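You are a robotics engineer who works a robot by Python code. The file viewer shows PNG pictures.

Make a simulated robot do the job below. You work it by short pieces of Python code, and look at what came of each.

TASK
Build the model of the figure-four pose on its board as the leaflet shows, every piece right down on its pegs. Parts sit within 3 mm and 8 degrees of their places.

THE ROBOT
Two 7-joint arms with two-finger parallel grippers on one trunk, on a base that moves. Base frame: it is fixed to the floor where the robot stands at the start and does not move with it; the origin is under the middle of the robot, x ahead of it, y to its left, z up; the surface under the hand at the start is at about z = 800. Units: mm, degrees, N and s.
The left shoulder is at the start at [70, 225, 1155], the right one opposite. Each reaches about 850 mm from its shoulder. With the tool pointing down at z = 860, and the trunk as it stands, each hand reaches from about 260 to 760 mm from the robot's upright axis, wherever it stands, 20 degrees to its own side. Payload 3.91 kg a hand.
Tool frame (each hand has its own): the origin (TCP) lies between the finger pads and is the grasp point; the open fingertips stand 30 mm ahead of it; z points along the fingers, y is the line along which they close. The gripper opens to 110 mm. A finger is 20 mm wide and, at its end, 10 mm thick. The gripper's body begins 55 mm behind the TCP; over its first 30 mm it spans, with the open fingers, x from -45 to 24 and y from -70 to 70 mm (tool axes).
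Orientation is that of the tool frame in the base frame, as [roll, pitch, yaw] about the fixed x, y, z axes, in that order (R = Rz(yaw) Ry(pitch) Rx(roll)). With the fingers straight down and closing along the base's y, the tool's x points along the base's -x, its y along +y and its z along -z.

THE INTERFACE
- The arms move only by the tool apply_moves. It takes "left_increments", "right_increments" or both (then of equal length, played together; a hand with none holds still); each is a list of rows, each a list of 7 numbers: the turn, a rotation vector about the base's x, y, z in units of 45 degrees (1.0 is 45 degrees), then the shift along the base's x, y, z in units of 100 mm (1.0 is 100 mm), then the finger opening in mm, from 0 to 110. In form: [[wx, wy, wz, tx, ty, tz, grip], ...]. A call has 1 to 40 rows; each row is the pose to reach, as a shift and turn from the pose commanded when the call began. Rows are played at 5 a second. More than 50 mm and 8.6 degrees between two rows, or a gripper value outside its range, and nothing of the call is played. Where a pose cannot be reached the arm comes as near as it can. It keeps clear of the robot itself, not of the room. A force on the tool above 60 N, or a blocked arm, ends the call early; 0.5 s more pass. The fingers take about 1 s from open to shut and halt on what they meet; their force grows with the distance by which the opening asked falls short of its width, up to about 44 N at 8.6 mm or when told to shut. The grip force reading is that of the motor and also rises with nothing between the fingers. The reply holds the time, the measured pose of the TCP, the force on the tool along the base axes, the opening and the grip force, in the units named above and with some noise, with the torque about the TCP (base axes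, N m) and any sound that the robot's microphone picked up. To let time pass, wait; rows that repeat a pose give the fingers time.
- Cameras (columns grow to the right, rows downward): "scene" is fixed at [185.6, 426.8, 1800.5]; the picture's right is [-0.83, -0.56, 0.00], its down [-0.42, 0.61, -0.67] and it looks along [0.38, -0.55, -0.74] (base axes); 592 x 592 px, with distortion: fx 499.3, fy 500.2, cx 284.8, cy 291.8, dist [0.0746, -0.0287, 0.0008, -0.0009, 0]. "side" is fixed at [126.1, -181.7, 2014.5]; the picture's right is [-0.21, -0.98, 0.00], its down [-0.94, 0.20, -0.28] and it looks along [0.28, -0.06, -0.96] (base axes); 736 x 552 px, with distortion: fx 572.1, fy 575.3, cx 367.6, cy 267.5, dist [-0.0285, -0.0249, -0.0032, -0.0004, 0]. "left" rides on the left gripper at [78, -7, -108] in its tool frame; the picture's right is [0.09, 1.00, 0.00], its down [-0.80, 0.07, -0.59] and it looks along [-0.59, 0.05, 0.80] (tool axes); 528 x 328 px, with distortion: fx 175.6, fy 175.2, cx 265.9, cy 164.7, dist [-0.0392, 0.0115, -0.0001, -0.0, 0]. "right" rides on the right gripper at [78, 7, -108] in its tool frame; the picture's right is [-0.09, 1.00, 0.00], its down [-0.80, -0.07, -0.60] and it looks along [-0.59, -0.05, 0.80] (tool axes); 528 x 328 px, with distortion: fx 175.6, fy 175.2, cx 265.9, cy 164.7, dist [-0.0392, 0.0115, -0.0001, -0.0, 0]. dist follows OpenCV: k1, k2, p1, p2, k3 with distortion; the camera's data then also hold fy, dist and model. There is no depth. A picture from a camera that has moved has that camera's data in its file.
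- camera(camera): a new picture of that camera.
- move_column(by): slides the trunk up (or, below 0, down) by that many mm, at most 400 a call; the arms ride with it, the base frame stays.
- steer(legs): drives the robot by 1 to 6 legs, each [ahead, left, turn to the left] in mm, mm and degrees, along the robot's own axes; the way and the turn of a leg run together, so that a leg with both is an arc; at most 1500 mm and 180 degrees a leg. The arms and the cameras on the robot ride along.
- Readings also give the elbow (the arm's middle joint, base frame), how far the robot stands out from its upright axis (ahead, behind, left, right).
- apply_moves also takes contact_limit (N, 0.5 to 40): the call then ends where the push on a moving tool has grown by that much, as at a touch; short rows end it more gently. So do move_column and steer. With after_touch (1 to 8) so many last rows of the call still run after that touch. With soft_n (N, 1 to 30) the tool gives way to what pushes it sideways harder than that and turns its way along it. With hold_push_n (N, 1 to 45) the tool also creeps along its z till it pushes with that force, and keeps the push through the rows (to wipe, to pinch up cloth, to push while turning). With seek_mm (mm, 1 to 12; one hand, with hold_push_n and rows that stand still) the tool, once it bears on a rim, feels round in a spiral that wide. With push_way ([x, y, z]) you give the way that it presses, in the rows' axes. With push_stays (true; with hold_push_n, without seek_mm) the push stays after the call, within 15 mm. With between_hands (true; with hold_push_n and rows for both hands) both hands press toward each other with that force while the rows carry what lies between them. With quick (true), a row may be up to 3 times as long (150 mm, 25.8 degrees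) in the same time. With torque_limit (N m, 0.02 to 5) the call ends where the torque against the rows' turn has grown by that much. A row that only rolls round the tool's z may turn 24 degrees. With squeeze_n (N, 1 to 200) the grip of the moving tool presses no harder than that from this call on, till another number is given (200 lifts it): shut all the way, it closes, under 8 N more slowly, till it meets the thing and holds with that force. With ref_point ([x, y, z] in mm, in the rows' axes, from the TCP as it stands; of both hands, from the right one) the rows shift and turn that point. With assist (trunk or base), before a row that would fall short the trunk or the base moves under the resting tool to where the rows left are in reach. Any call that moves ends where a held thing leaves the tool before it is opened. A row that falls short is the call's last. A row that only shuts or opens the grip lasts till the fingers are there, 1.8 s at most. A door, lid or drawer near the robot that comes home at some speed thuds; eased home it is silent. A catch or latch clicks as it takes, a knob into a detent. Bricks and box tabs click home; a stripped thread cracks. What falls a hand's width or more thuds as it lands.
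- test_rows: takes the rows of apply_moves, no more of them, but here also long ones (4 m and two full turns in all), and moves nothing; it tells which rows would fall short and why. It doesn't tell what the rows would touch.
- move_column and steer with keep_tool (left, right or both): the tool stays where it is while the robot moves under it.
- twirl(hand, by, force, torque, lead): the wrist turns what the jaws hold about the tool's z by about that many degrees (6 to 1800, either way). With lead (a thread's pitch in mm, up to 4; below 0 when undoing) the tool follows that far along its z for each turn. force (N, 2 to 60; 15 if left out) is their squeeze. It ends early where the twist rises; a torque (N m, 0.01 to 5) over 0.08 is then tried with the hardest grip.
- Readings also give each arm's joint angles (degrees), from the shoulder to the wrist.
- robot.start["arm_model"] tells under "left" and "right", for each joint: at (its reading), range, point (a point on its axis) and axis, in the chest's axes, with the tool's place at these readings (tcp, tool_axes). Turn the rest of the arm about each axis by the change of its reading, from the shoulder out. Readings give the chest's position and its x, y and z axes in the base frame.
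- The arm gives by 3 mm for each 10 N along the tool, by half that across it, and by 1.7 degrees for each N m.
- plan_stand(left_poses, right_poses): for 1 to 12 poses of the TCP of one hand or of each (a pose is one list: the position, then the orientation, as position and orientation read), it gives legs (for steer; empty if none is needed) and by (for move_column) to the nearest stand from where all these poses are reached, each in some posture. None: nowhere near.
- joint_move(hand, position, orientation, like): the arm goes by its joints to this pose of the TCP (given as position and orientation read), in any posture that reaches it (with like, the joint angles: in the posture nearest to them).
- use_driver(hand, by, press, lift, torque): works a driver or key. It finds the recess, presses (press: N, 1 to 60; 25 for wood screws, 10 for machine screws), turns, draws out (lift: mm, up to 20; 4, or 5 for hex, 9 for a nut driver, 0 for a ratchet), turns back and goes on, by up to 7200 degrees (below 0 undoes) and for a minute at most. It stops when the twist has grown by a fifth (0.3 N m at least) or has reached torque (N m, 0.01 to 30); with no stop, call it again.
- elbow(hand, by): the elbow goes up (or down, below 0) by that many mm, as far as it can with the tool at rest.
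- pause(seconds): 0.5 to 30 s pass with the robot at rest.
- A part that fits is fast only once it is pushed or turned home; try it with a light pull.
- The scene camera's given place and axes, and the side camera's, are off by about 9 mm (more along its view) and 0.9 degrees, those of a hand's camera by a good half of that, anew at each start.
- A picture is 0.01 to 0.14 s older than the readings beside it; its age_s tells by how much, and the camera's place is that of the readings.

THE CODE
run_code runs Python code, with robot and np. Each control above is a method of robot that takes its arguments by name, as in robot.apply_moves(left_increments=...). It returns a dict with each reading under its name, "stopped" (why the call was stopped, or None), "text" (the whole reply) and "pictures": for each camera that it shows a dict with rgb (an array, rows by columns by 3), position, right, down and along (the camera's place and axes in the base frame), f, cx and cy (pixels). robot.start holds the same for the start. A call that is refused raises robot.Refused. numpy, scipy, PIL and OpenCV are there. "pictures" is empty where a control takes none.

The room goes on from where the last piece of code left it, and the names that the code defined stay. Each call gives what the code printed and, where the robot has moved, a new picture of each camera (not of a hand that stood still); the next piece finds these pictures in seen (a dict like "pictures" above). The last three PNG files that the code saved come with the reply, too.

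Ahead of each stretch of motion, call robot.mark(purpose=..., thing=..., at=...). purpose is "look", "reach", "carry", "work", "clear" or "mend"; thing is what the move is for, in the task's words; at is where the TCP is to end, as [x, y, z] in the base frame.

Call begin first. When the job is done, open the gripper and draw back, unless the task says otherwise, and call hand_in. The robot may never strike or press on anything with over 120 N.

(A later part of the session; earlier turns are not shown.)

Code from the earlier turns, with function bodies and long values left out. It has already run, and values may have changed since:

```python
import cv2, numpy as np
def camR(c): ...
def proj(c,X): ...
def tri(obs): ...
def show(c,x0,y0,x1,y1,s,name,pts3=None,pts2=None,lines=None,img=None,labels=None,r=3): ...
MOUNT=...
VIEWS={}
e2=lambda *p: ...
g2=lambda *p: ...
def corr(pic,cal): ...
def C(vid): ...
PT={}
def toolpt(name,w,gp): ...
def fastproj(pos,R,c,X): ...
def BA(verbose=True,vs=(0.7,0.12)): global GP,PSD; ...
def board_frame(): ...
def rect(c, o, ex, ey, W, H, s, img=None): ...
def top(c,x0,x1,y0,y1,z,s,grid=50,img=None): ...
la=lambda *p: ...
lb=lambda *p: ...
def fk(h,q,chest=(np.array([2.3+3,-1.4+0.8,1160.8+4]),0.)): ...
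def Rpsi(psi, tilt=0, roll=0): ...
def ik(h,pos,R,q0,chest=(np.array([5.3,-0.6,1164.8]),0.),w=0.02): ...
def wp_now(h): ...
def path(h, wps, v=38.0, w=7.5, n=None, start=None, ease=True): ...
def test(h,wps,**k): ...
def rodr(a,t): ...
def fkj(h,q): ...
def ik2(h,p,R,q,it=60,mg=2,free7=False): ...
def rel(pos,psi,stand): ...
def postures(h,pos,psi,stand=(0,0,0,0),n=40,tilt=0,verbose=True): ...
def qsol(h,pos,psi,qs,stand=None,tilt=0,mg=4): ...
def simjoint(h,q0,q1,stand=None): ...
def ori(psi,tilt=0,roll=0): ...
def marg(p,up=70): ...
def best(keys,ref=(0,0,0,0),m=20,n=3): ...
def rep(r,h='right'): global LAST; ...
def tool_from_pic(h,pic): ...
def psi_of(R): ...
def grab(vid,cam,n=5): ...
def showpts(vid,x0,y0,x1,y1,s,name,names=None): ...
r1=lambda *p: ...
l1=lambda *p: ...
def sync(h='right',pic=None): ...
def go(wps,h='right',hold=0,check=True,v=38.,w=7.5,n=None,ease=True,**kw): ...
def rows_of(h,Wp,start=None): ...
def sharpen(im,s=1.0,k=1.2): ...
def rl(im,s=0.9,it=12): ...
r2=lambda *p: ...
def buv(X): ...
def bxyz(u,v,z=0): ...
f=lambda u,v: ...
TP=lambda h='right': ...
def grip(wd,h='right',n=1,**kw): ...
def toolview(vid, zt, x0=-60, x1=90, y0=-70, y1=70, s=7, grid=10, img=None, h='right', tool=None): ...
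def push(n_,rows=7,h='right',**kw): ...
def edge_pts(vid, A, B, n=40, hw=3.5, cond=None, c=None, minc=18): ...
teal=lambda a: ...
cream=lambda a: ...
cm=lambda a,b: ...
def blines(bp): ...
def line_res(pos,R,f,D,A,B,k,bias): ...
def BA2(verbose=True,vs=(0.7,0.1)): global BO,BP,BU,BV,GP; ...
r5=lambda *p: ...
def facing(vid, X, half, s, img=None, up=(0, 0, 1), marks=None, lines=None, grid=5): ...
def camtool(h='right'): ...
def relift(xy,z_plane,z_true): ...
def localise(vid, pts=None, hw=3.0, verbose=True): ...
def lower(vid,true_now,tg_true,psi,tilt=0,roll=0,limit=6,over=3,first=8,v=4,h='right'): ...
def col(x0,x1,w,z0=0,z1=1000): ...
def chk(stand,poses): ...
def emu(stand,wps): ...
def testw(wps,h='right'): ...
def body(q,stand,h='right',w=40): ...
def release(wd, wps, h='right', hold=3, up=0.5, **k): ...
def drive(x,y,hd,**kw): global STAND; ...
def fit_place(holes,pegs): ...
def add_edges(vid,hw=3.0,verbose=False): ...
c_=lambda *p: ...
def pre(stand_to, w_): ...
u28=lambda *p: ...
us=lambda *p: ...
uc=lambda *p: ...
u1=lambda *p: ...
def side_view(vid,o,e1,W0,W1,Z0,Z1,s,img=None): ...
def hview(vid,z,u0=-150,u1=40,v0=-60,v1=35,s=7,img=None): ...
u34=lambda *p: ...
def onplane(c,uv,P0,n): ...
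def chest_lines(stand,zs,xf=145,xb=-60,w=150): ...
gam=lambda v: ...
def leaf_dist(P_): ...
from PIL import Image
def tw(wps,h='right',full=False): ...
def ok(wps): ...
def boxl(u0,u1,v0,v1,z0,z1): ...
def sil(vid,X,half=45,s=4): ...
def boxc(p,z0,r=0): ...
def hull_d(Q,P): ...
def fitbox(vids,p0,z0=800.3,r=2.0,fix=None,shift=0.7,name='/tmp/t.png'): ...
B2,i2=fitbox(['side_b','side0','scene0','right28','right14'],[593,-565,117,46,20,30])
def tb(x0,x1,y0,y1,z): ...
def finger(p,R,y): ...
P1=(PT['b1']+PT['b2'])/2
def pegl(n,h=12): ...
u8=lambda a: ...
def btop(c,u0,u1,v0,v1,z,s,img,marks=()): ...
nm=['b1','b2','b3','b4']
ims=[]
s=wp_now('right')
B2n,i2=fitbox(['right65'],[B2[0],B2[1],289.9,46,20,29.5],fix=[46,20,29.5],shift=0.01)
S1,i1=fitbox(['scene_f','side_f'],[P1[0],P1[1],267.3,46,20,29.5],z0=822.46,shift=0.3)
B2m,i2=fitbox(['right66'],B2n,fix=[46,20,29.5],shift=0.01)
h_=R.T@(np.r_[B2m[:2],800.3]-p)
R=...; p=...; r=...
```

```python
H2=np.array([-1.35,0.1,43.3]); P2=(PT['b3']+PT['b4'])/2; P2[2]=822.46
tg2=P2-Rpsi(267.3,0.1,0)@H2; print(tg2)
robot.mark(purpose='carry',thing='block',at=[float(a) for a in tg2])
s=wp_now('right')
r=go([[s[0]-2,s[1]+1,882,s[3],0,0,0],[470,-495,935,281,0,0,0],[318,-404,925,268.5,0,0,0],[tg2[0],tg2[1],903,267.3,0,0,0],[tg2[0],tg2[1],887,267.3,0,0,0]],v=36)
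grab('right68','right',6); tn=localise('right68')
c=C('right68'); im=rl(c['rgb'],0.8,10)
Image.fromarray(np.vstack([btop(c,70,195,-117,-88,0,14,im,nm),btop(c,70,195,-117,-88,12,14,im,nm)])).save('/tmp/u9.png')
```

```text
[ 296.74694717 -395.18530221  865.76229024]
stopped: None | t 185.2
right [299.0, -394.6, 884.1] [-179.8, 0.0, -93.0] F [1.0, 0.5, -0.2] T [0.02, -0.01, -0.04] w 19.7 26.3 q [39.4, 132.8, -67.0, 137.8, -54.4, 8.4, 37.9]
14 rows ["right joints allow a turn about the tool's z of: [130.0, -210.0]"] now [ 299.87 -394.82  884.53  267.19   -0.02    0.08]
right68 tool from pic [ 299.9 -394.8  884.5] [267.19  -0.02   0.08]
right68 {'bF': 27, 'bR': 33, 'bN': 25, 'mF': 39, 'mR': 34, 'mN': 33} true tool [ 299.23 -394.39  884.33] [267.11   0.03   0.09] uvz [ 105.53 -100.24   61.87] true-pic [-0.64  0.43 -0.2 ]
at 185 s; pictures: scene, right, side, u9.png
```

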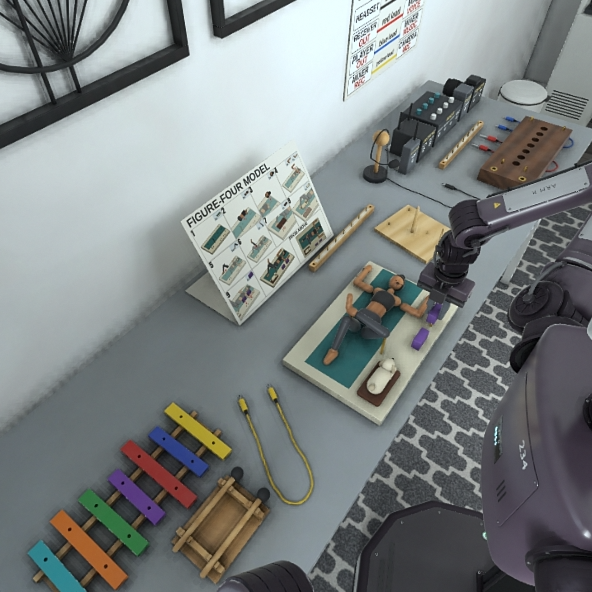

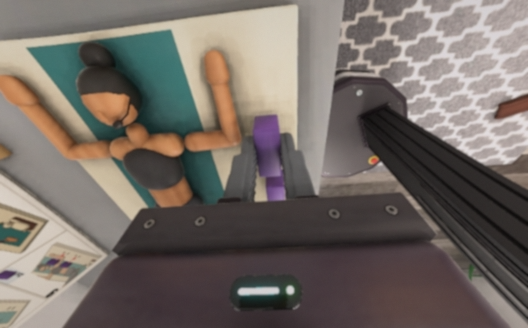

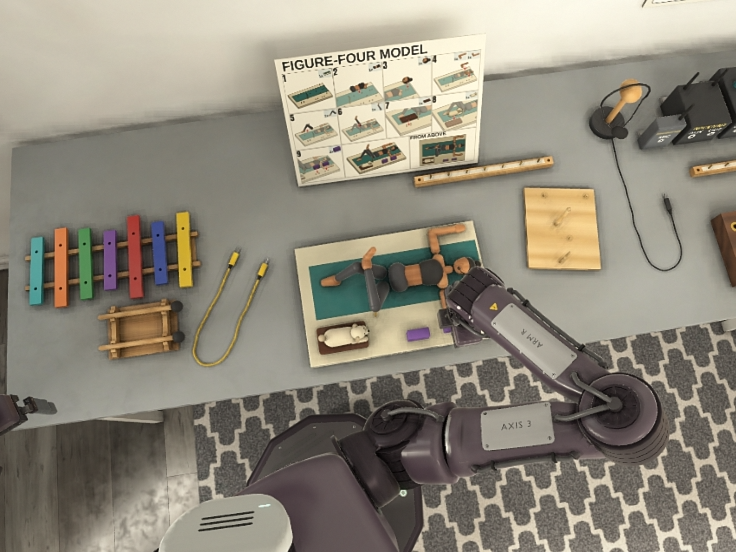

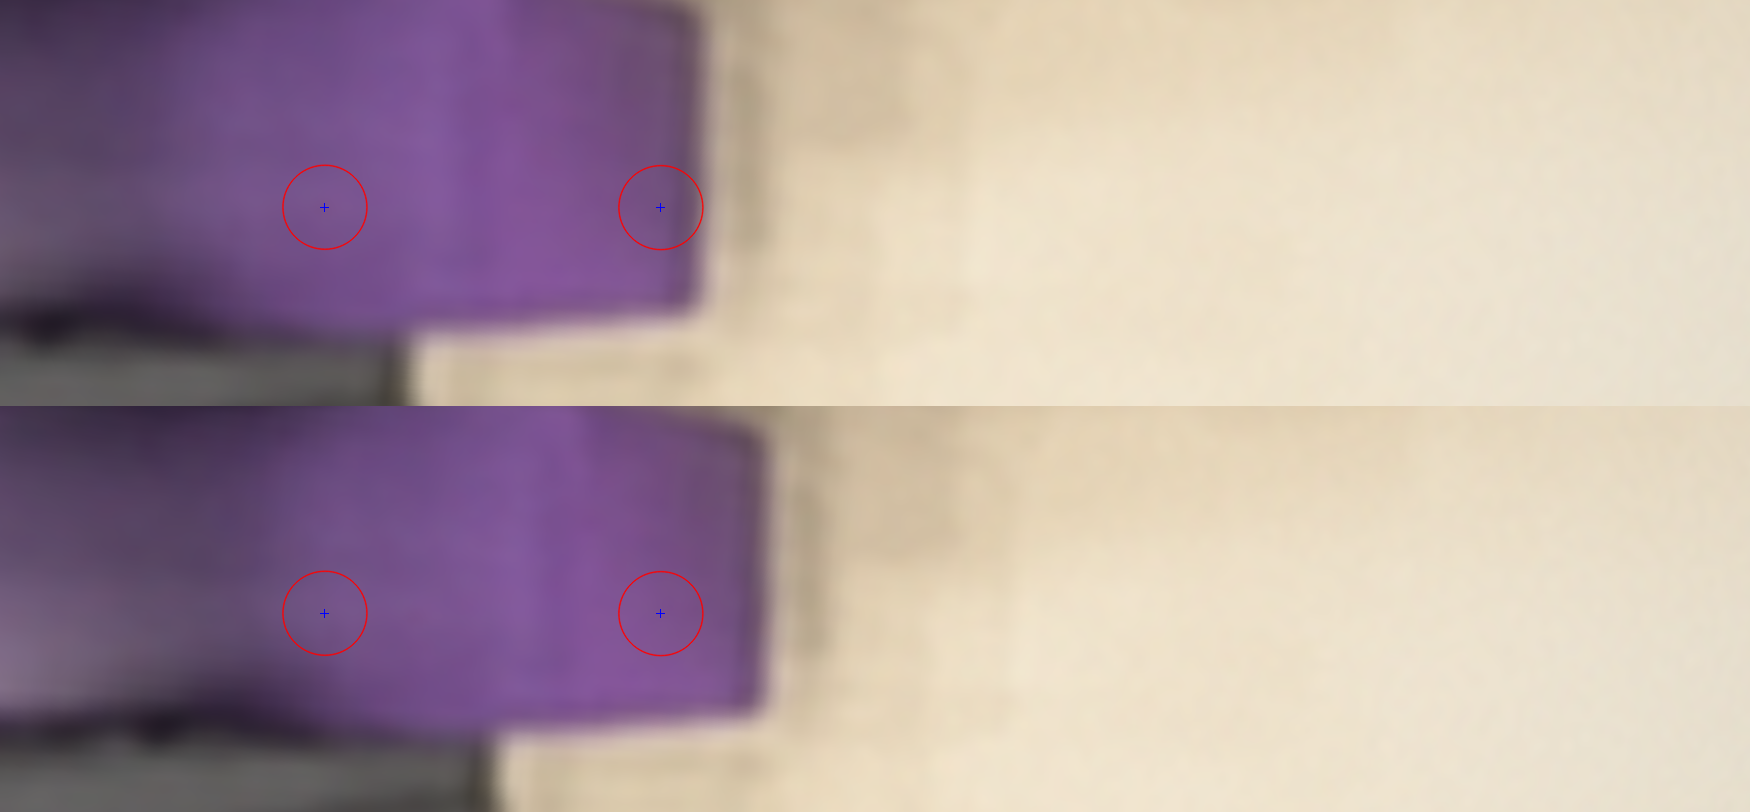

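```python
r=lower('right68',tn,tg2,267.3,0.1,0,first=3,limit=6,over=3.5)
grab('right69','right',6); tn=localise('right69'); print('target',buv(tg2))
c=C('right69'); im=rl(c['rgb'],0.8,10); c3=C('right68'); im3=rl(c3['rgb'],0.8,10)
Image.fromarray(u8(np.hstack([show(c3,205,80,325,205,7,None,img=im3),show(c,205,80,325,205,7,None,img=im)]))).save('/tmp/u10.png')
```

```text
stopped: stopped in row 8 (right hand): the force on the tool changed by as much as was asked; the commanded pose now lies on the row's line, as far along as the tool got | t 187.5
right [296.2, -393.3, 864.9] [-179.8, 0.0, -92.9] F [-1.1, 1.5, 1.0] T [0.04, 0.02, -0.02] w 19.7 26.3 q [38.5, 130.6, -70.2, 137.0, -52.0, 5.2, 37.2]
8 rows ["right joints allow a turn about the tool's z of: [130.0, -210.0]", "stopped in row 8 (right hand): the force on the tool changed by as much as was asked; the commanded pose now lies on the row's line, as far along as the tool got"] now [ 296.49 -394.53  866.38  267.17    0.03    0.24]
right69 tool from pic [ 296.5 -394.5  866.4] [267.17   0.03   0.24]
right69 {'bF': 28, 'bR': 26, 'bN': 22, 'mF': 26, 'mR': 33, 'mN': 33} true tool [ 296.84 -394.23  866.06] [267.13   0.07   0.15] uvz [ 105.48 -102.63   43.6 ] true-pic [ 0.36  0.3  -0.32]
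target [ 106.44507878 -102.6789648    43.30272694]
at 187 s; pictures: scene, right, side, u10.png
```

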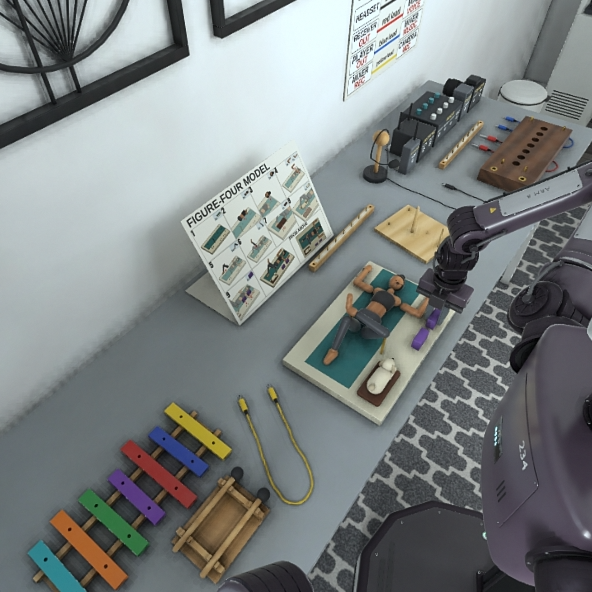

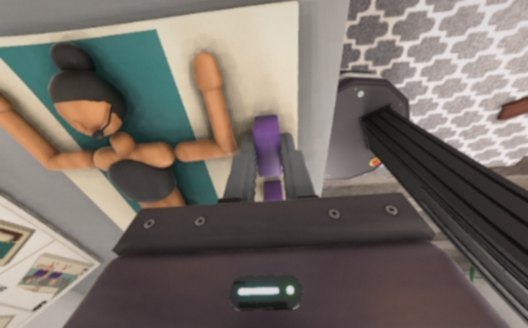

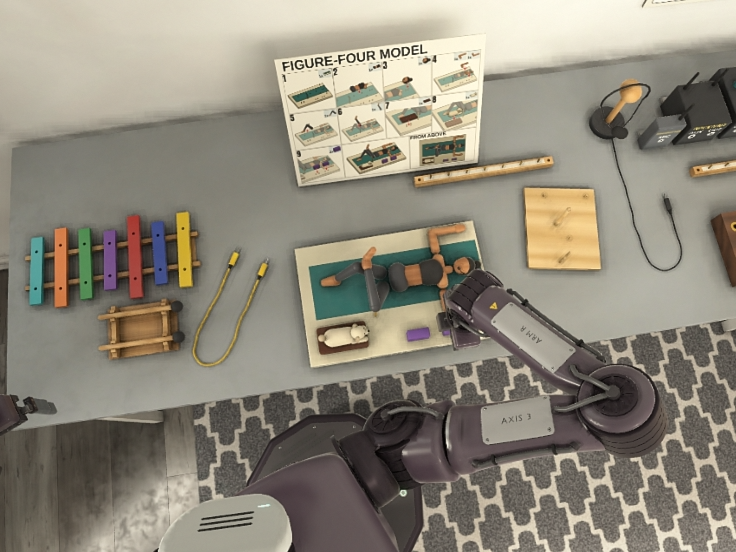

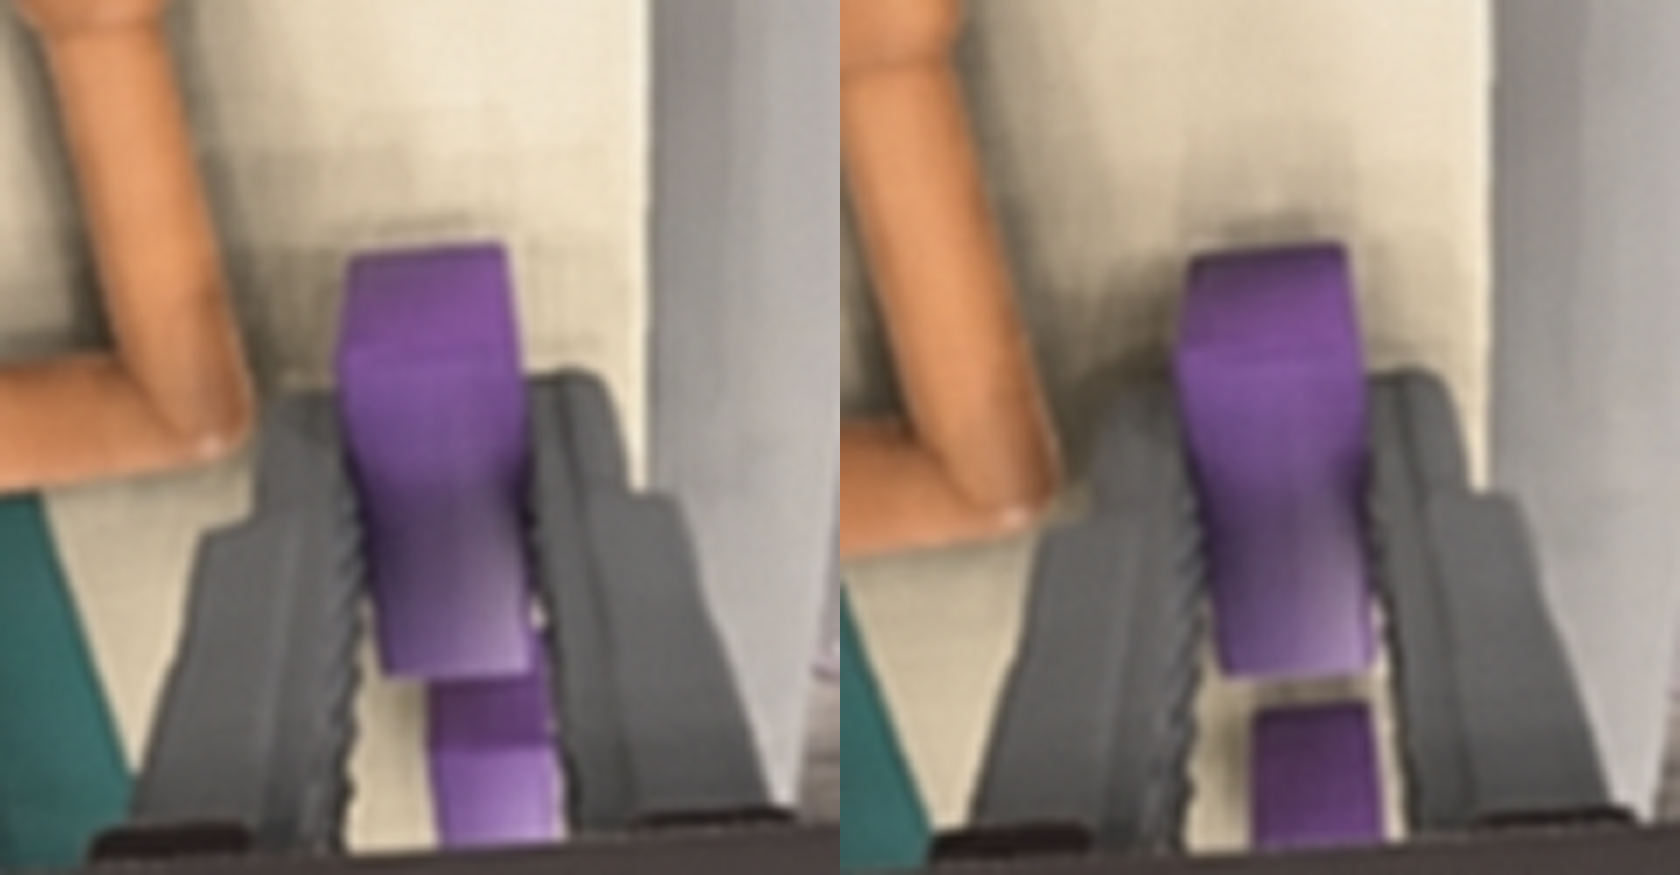

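```python
sync(); s=wp_now('right')
robot.mark(purpose='clear',thing='block',at=[330.0,-530.0,1000.0])
r=release(28,[[s[0],s[1],903,s[3],0,0,28],[305,-440,965,s[3],0,0,70],[330,-530,1000,s[3],0,0,110]],v=36)
if r is not None:
    grab('right70','right',6); grab('scene_z','scene',8); grab('side_z','side',8); tn=localise('right70')
    c=C('side_z'); a=top(c,260,550,-510,-80,830,4,0,rl(c['rgb'],0.7,8))
    Image.fromarray(u8(a)).save('/tmp/f1.png')
    c=C('scene_z'); Image.fromarray(u8(facing('scene_z',bxyz(0,0,30),250,2.8,img=rl(c['rgb'],0.7,8))[0])).save('/tmp/f2.png')
```

```text
stopped: None | t 191.4
right [328.0, -530.1, 997.6] [179.7, 0.2, -92.8] F [-0.1, 0.5, -0.1] T [0.04, -0.03, -0.01] w 110.1 0.0 q [39.3, 140.5, -59.1, 112.4, -68.4, 31.1, 11.6]
12 rows now [ 327.58 -527.68  999.4   267.31   -0.17   -0.26]
right70 tool from pic [ 327.6 -527.7  999.4] [267.31  -0.17  -0.26]
right70 {'bF': 12, 'bN': 47, 'mF': 26, 'mN': 38} true tool [ 327.77 -527.66  999.59] [267.33  -0.18  -0.21] uvz [237.27 -65.33 177.14] true-pic [0.19 0.02 0.2 ]
at 191 s; pictures: scene, right, side, f1.png, f2.png
```

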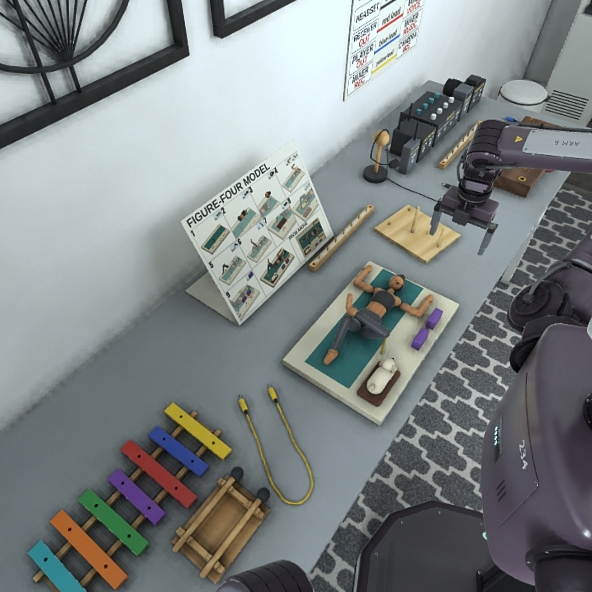

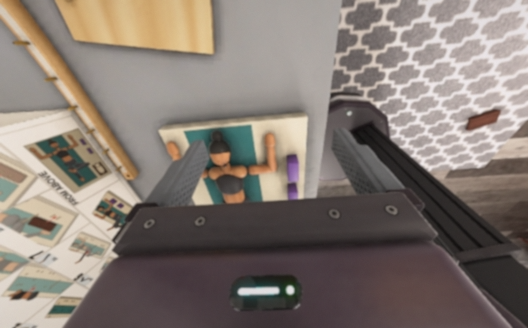

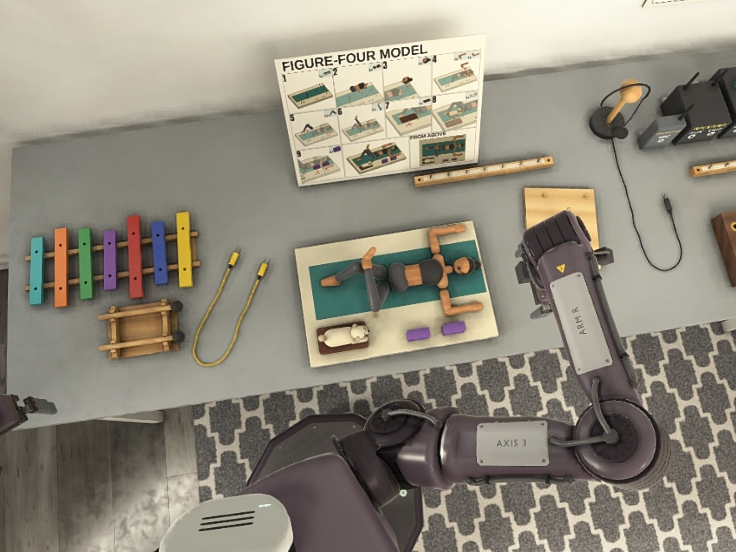

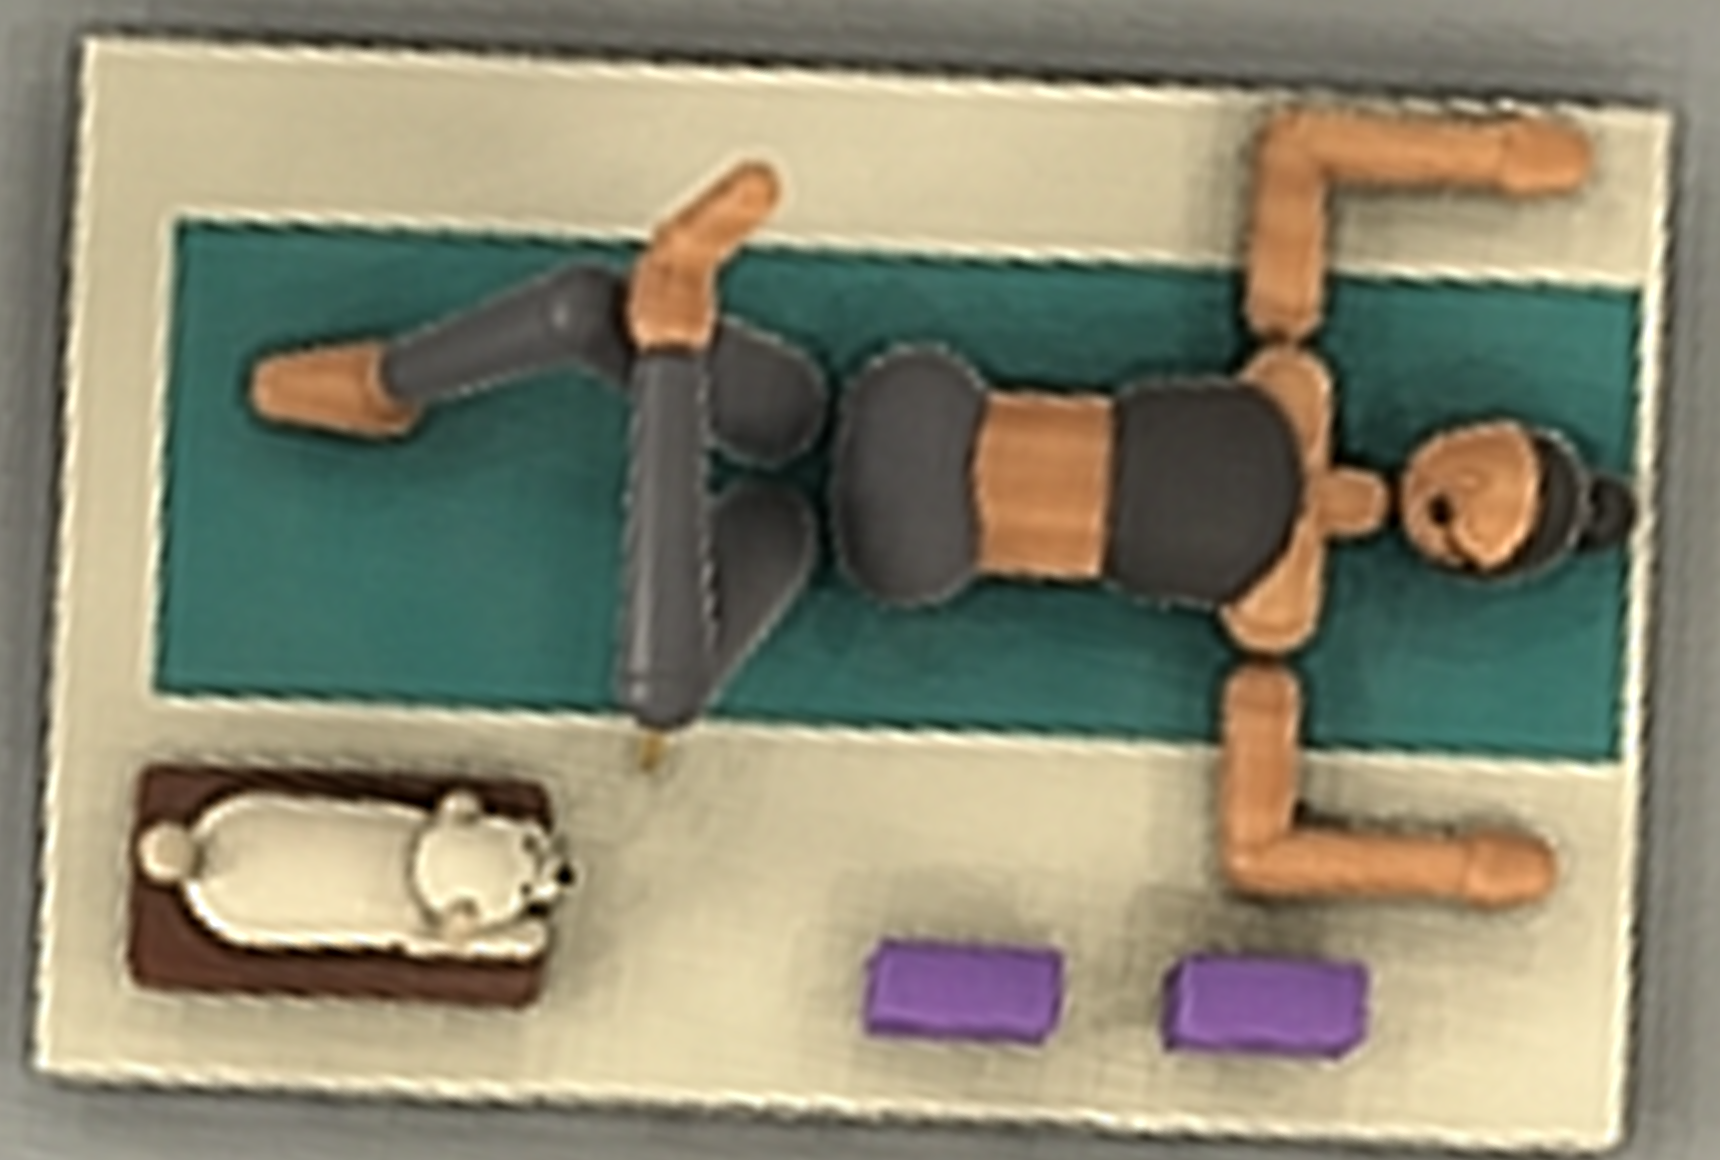

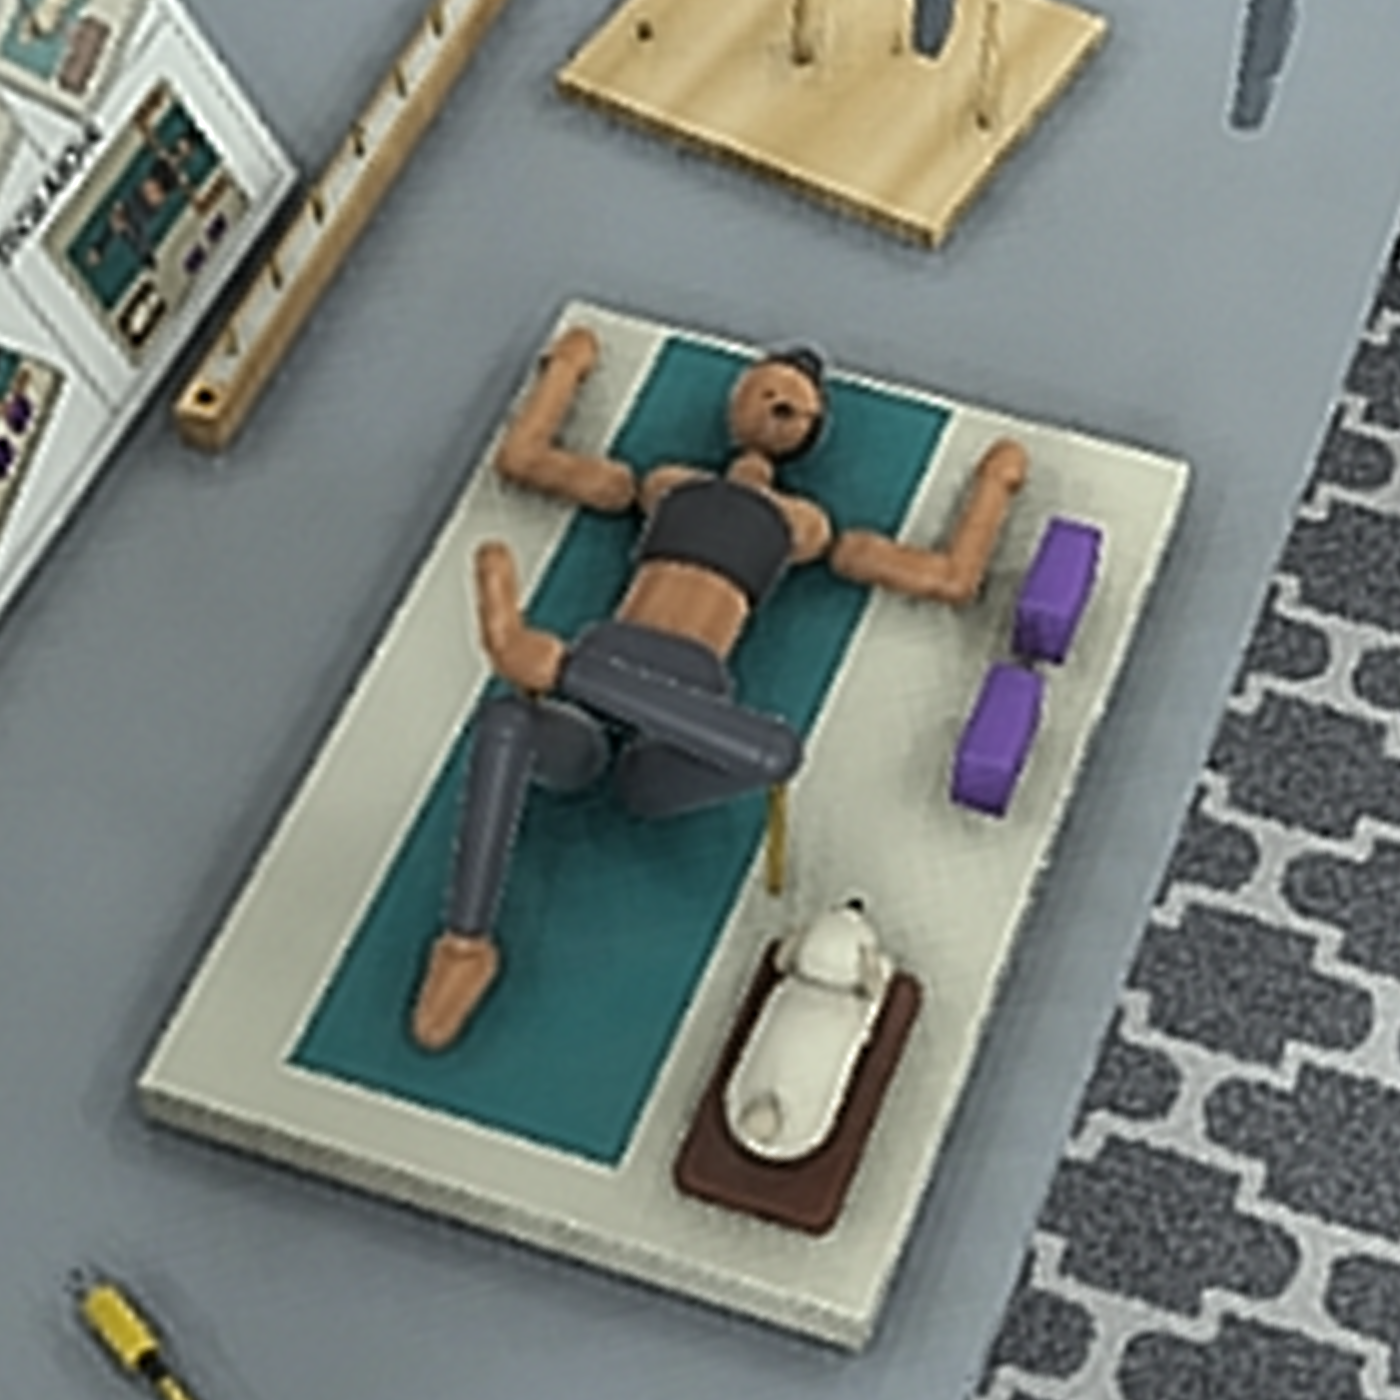

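```python
for P in (P1,P2):
    S,_=fitbox(['scene_z','side_z'],[P[0],P[1],267.3,46,20,29.5],z0=822.46,shift=0.3); print('  target',np.round(P[:2],1))
def nrm_(im):
    g=cv2.GaussianBlur(np.asarray(im,np.float32),(0,0),0.8); return g/np.median(g.reshape(-1,3),0)
print([v for v in VIEWS if v.startswith(('side','scene'))])
rows=[]
for a_,b_ in (('side0','side_z'),('side_b','side_z')):
    A_,B_=nrm_(C(a_)['rgb']),nrm_(C(b_)['rgb']); rows.append(u8(np.abs(A_-B_)*400))
top_=np.hstack(rows)
bot=np.hstack([u8(C('side0')['rgb']),u8(C('side_z')['rgb'])])
Image.fromarray(np.vstack([top_,bot])).save('/tmp/f3.png')
# the brown thing on the rug
X=tri([(C('right70'),np.array([483.,120.])),(C('right69'),np.array([515.,107.])),(C('right61'),np.array([518.,43.]))])[0]; print(X)
ims=[]
for v in VIEWS:
    c=C(v); d=camR(c)@(X-c['position'])
    if d[2]>30 and VIEWS[v]['cam'] in MOUNT:
        u=proj(c,[X])[0]
        if 5<u[0]<523 and 5<u[1]<190: ims.append(v)
print(ims[:8])
Image.fromarray(u8(np.hstack([facing(v,X,200,1.2)[0] for v in ims[:2]+['right70']]))).save('/tmp/f4.png')
```

```text
[ 300.73 -319.94  266.92   45.42   19.1    31.62] [ 0.1 -0.5 -0.3  0.1]
  target [ 300.4 -319.2]
[ 297.36 -394.51  266.65   44.24   19.15   31.61] [ 0.   0.3  0.1 -0.2]
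  target [ 296.7 -393.9]
['side0', 'scene0', 'side2', 'scene2', 'scene6', 'side9', 'scene9', 'side13', 'scene13', 'side15', 'scene15', 'side31', 'scene31', 'side34', 'scene34', 'side37', 'scene37', 'scene38', 'side39', 'scene39', 'scene_b', 'side_b', 'scene_c', 'scene_d', 'side_d', 'scene_e', 'scene_f', 'side_f', 'scene_z', 'side_z']
[-1190.87041655    99.70944095   -88.47864708]
['right12', 'right24', 'right25', 'right26', 'right27', 'right43', 'right52', 'right61']
at 191 s; pictures: f3.png, f4.png
```

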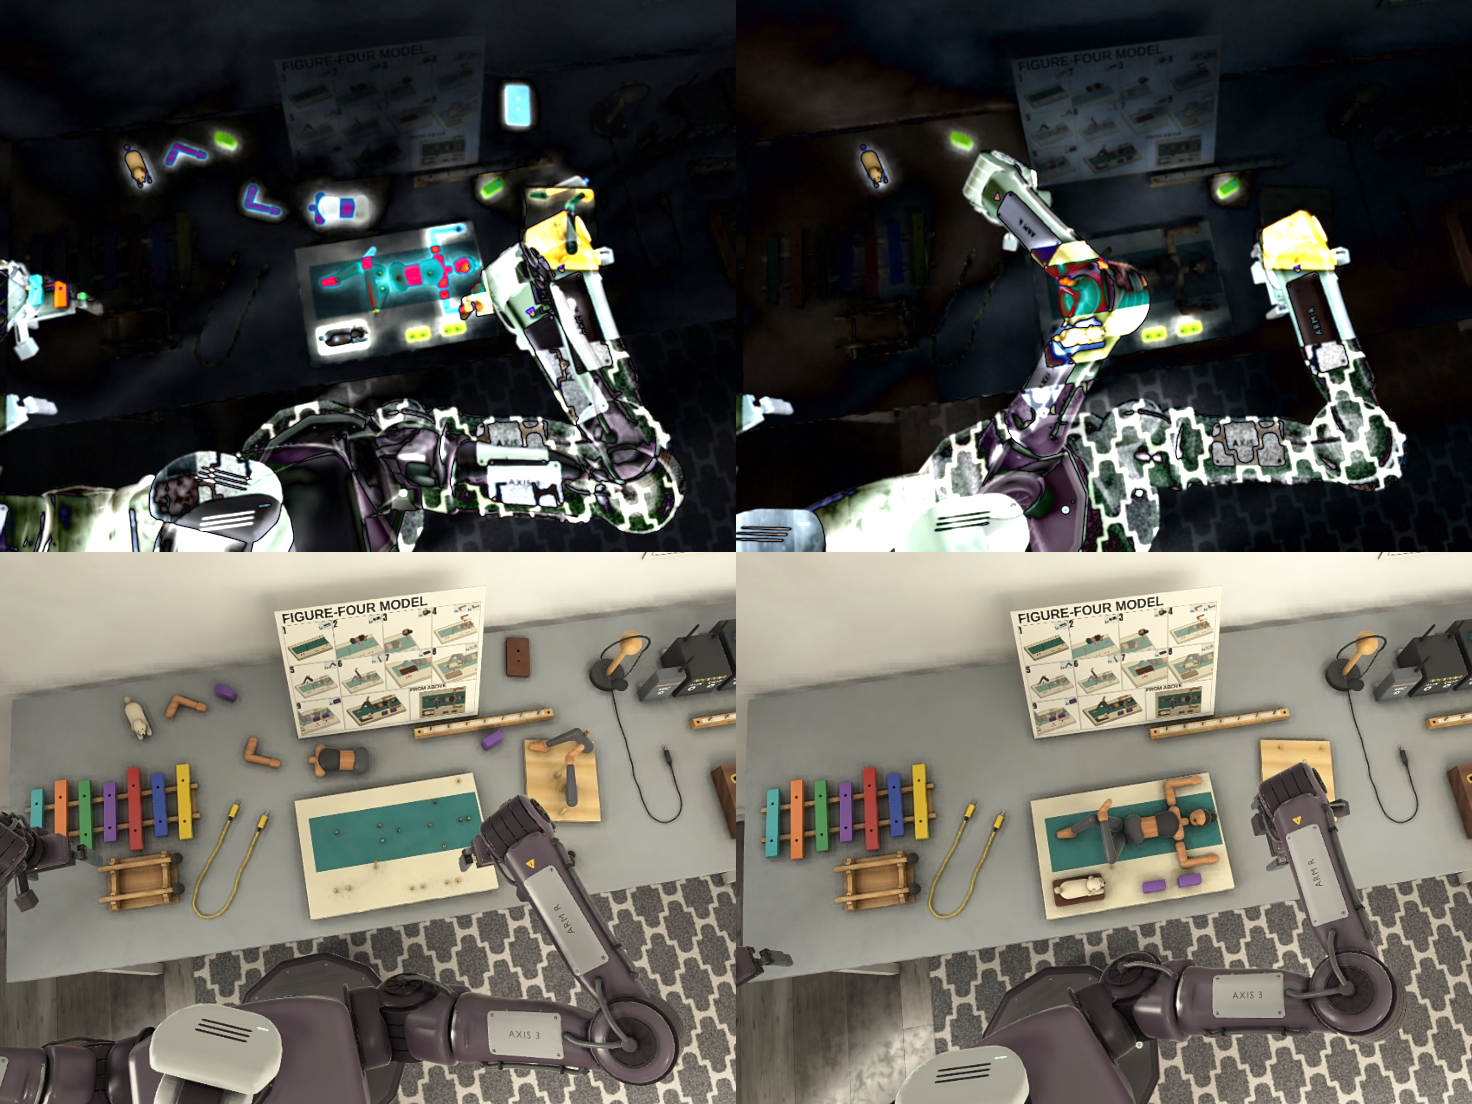

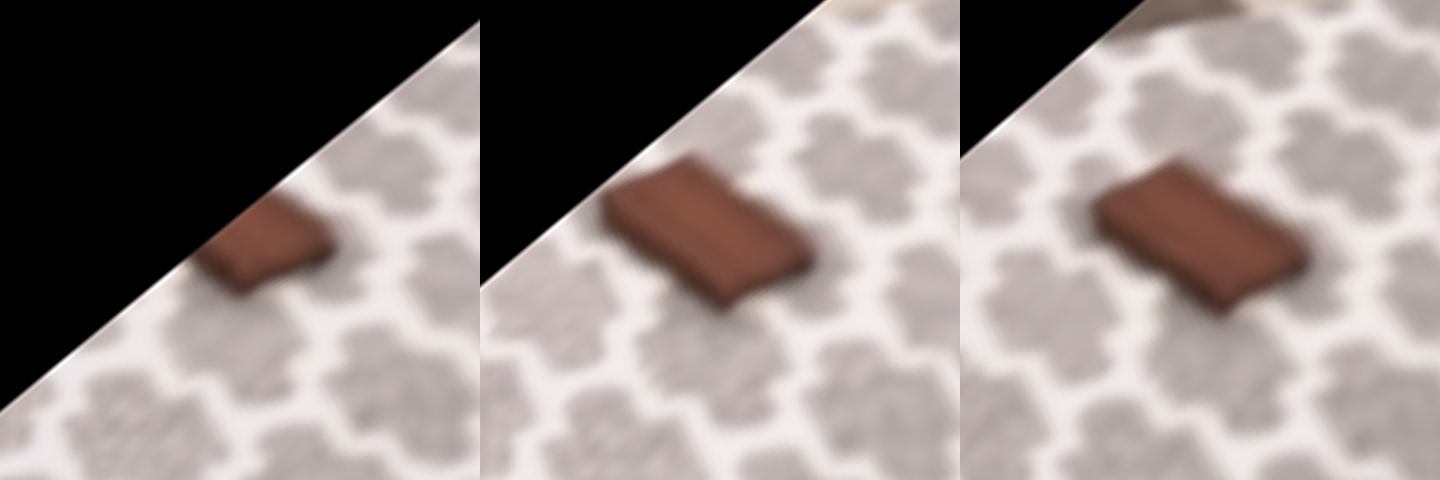

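Request:
hand_in()

```text
Handed in.
```

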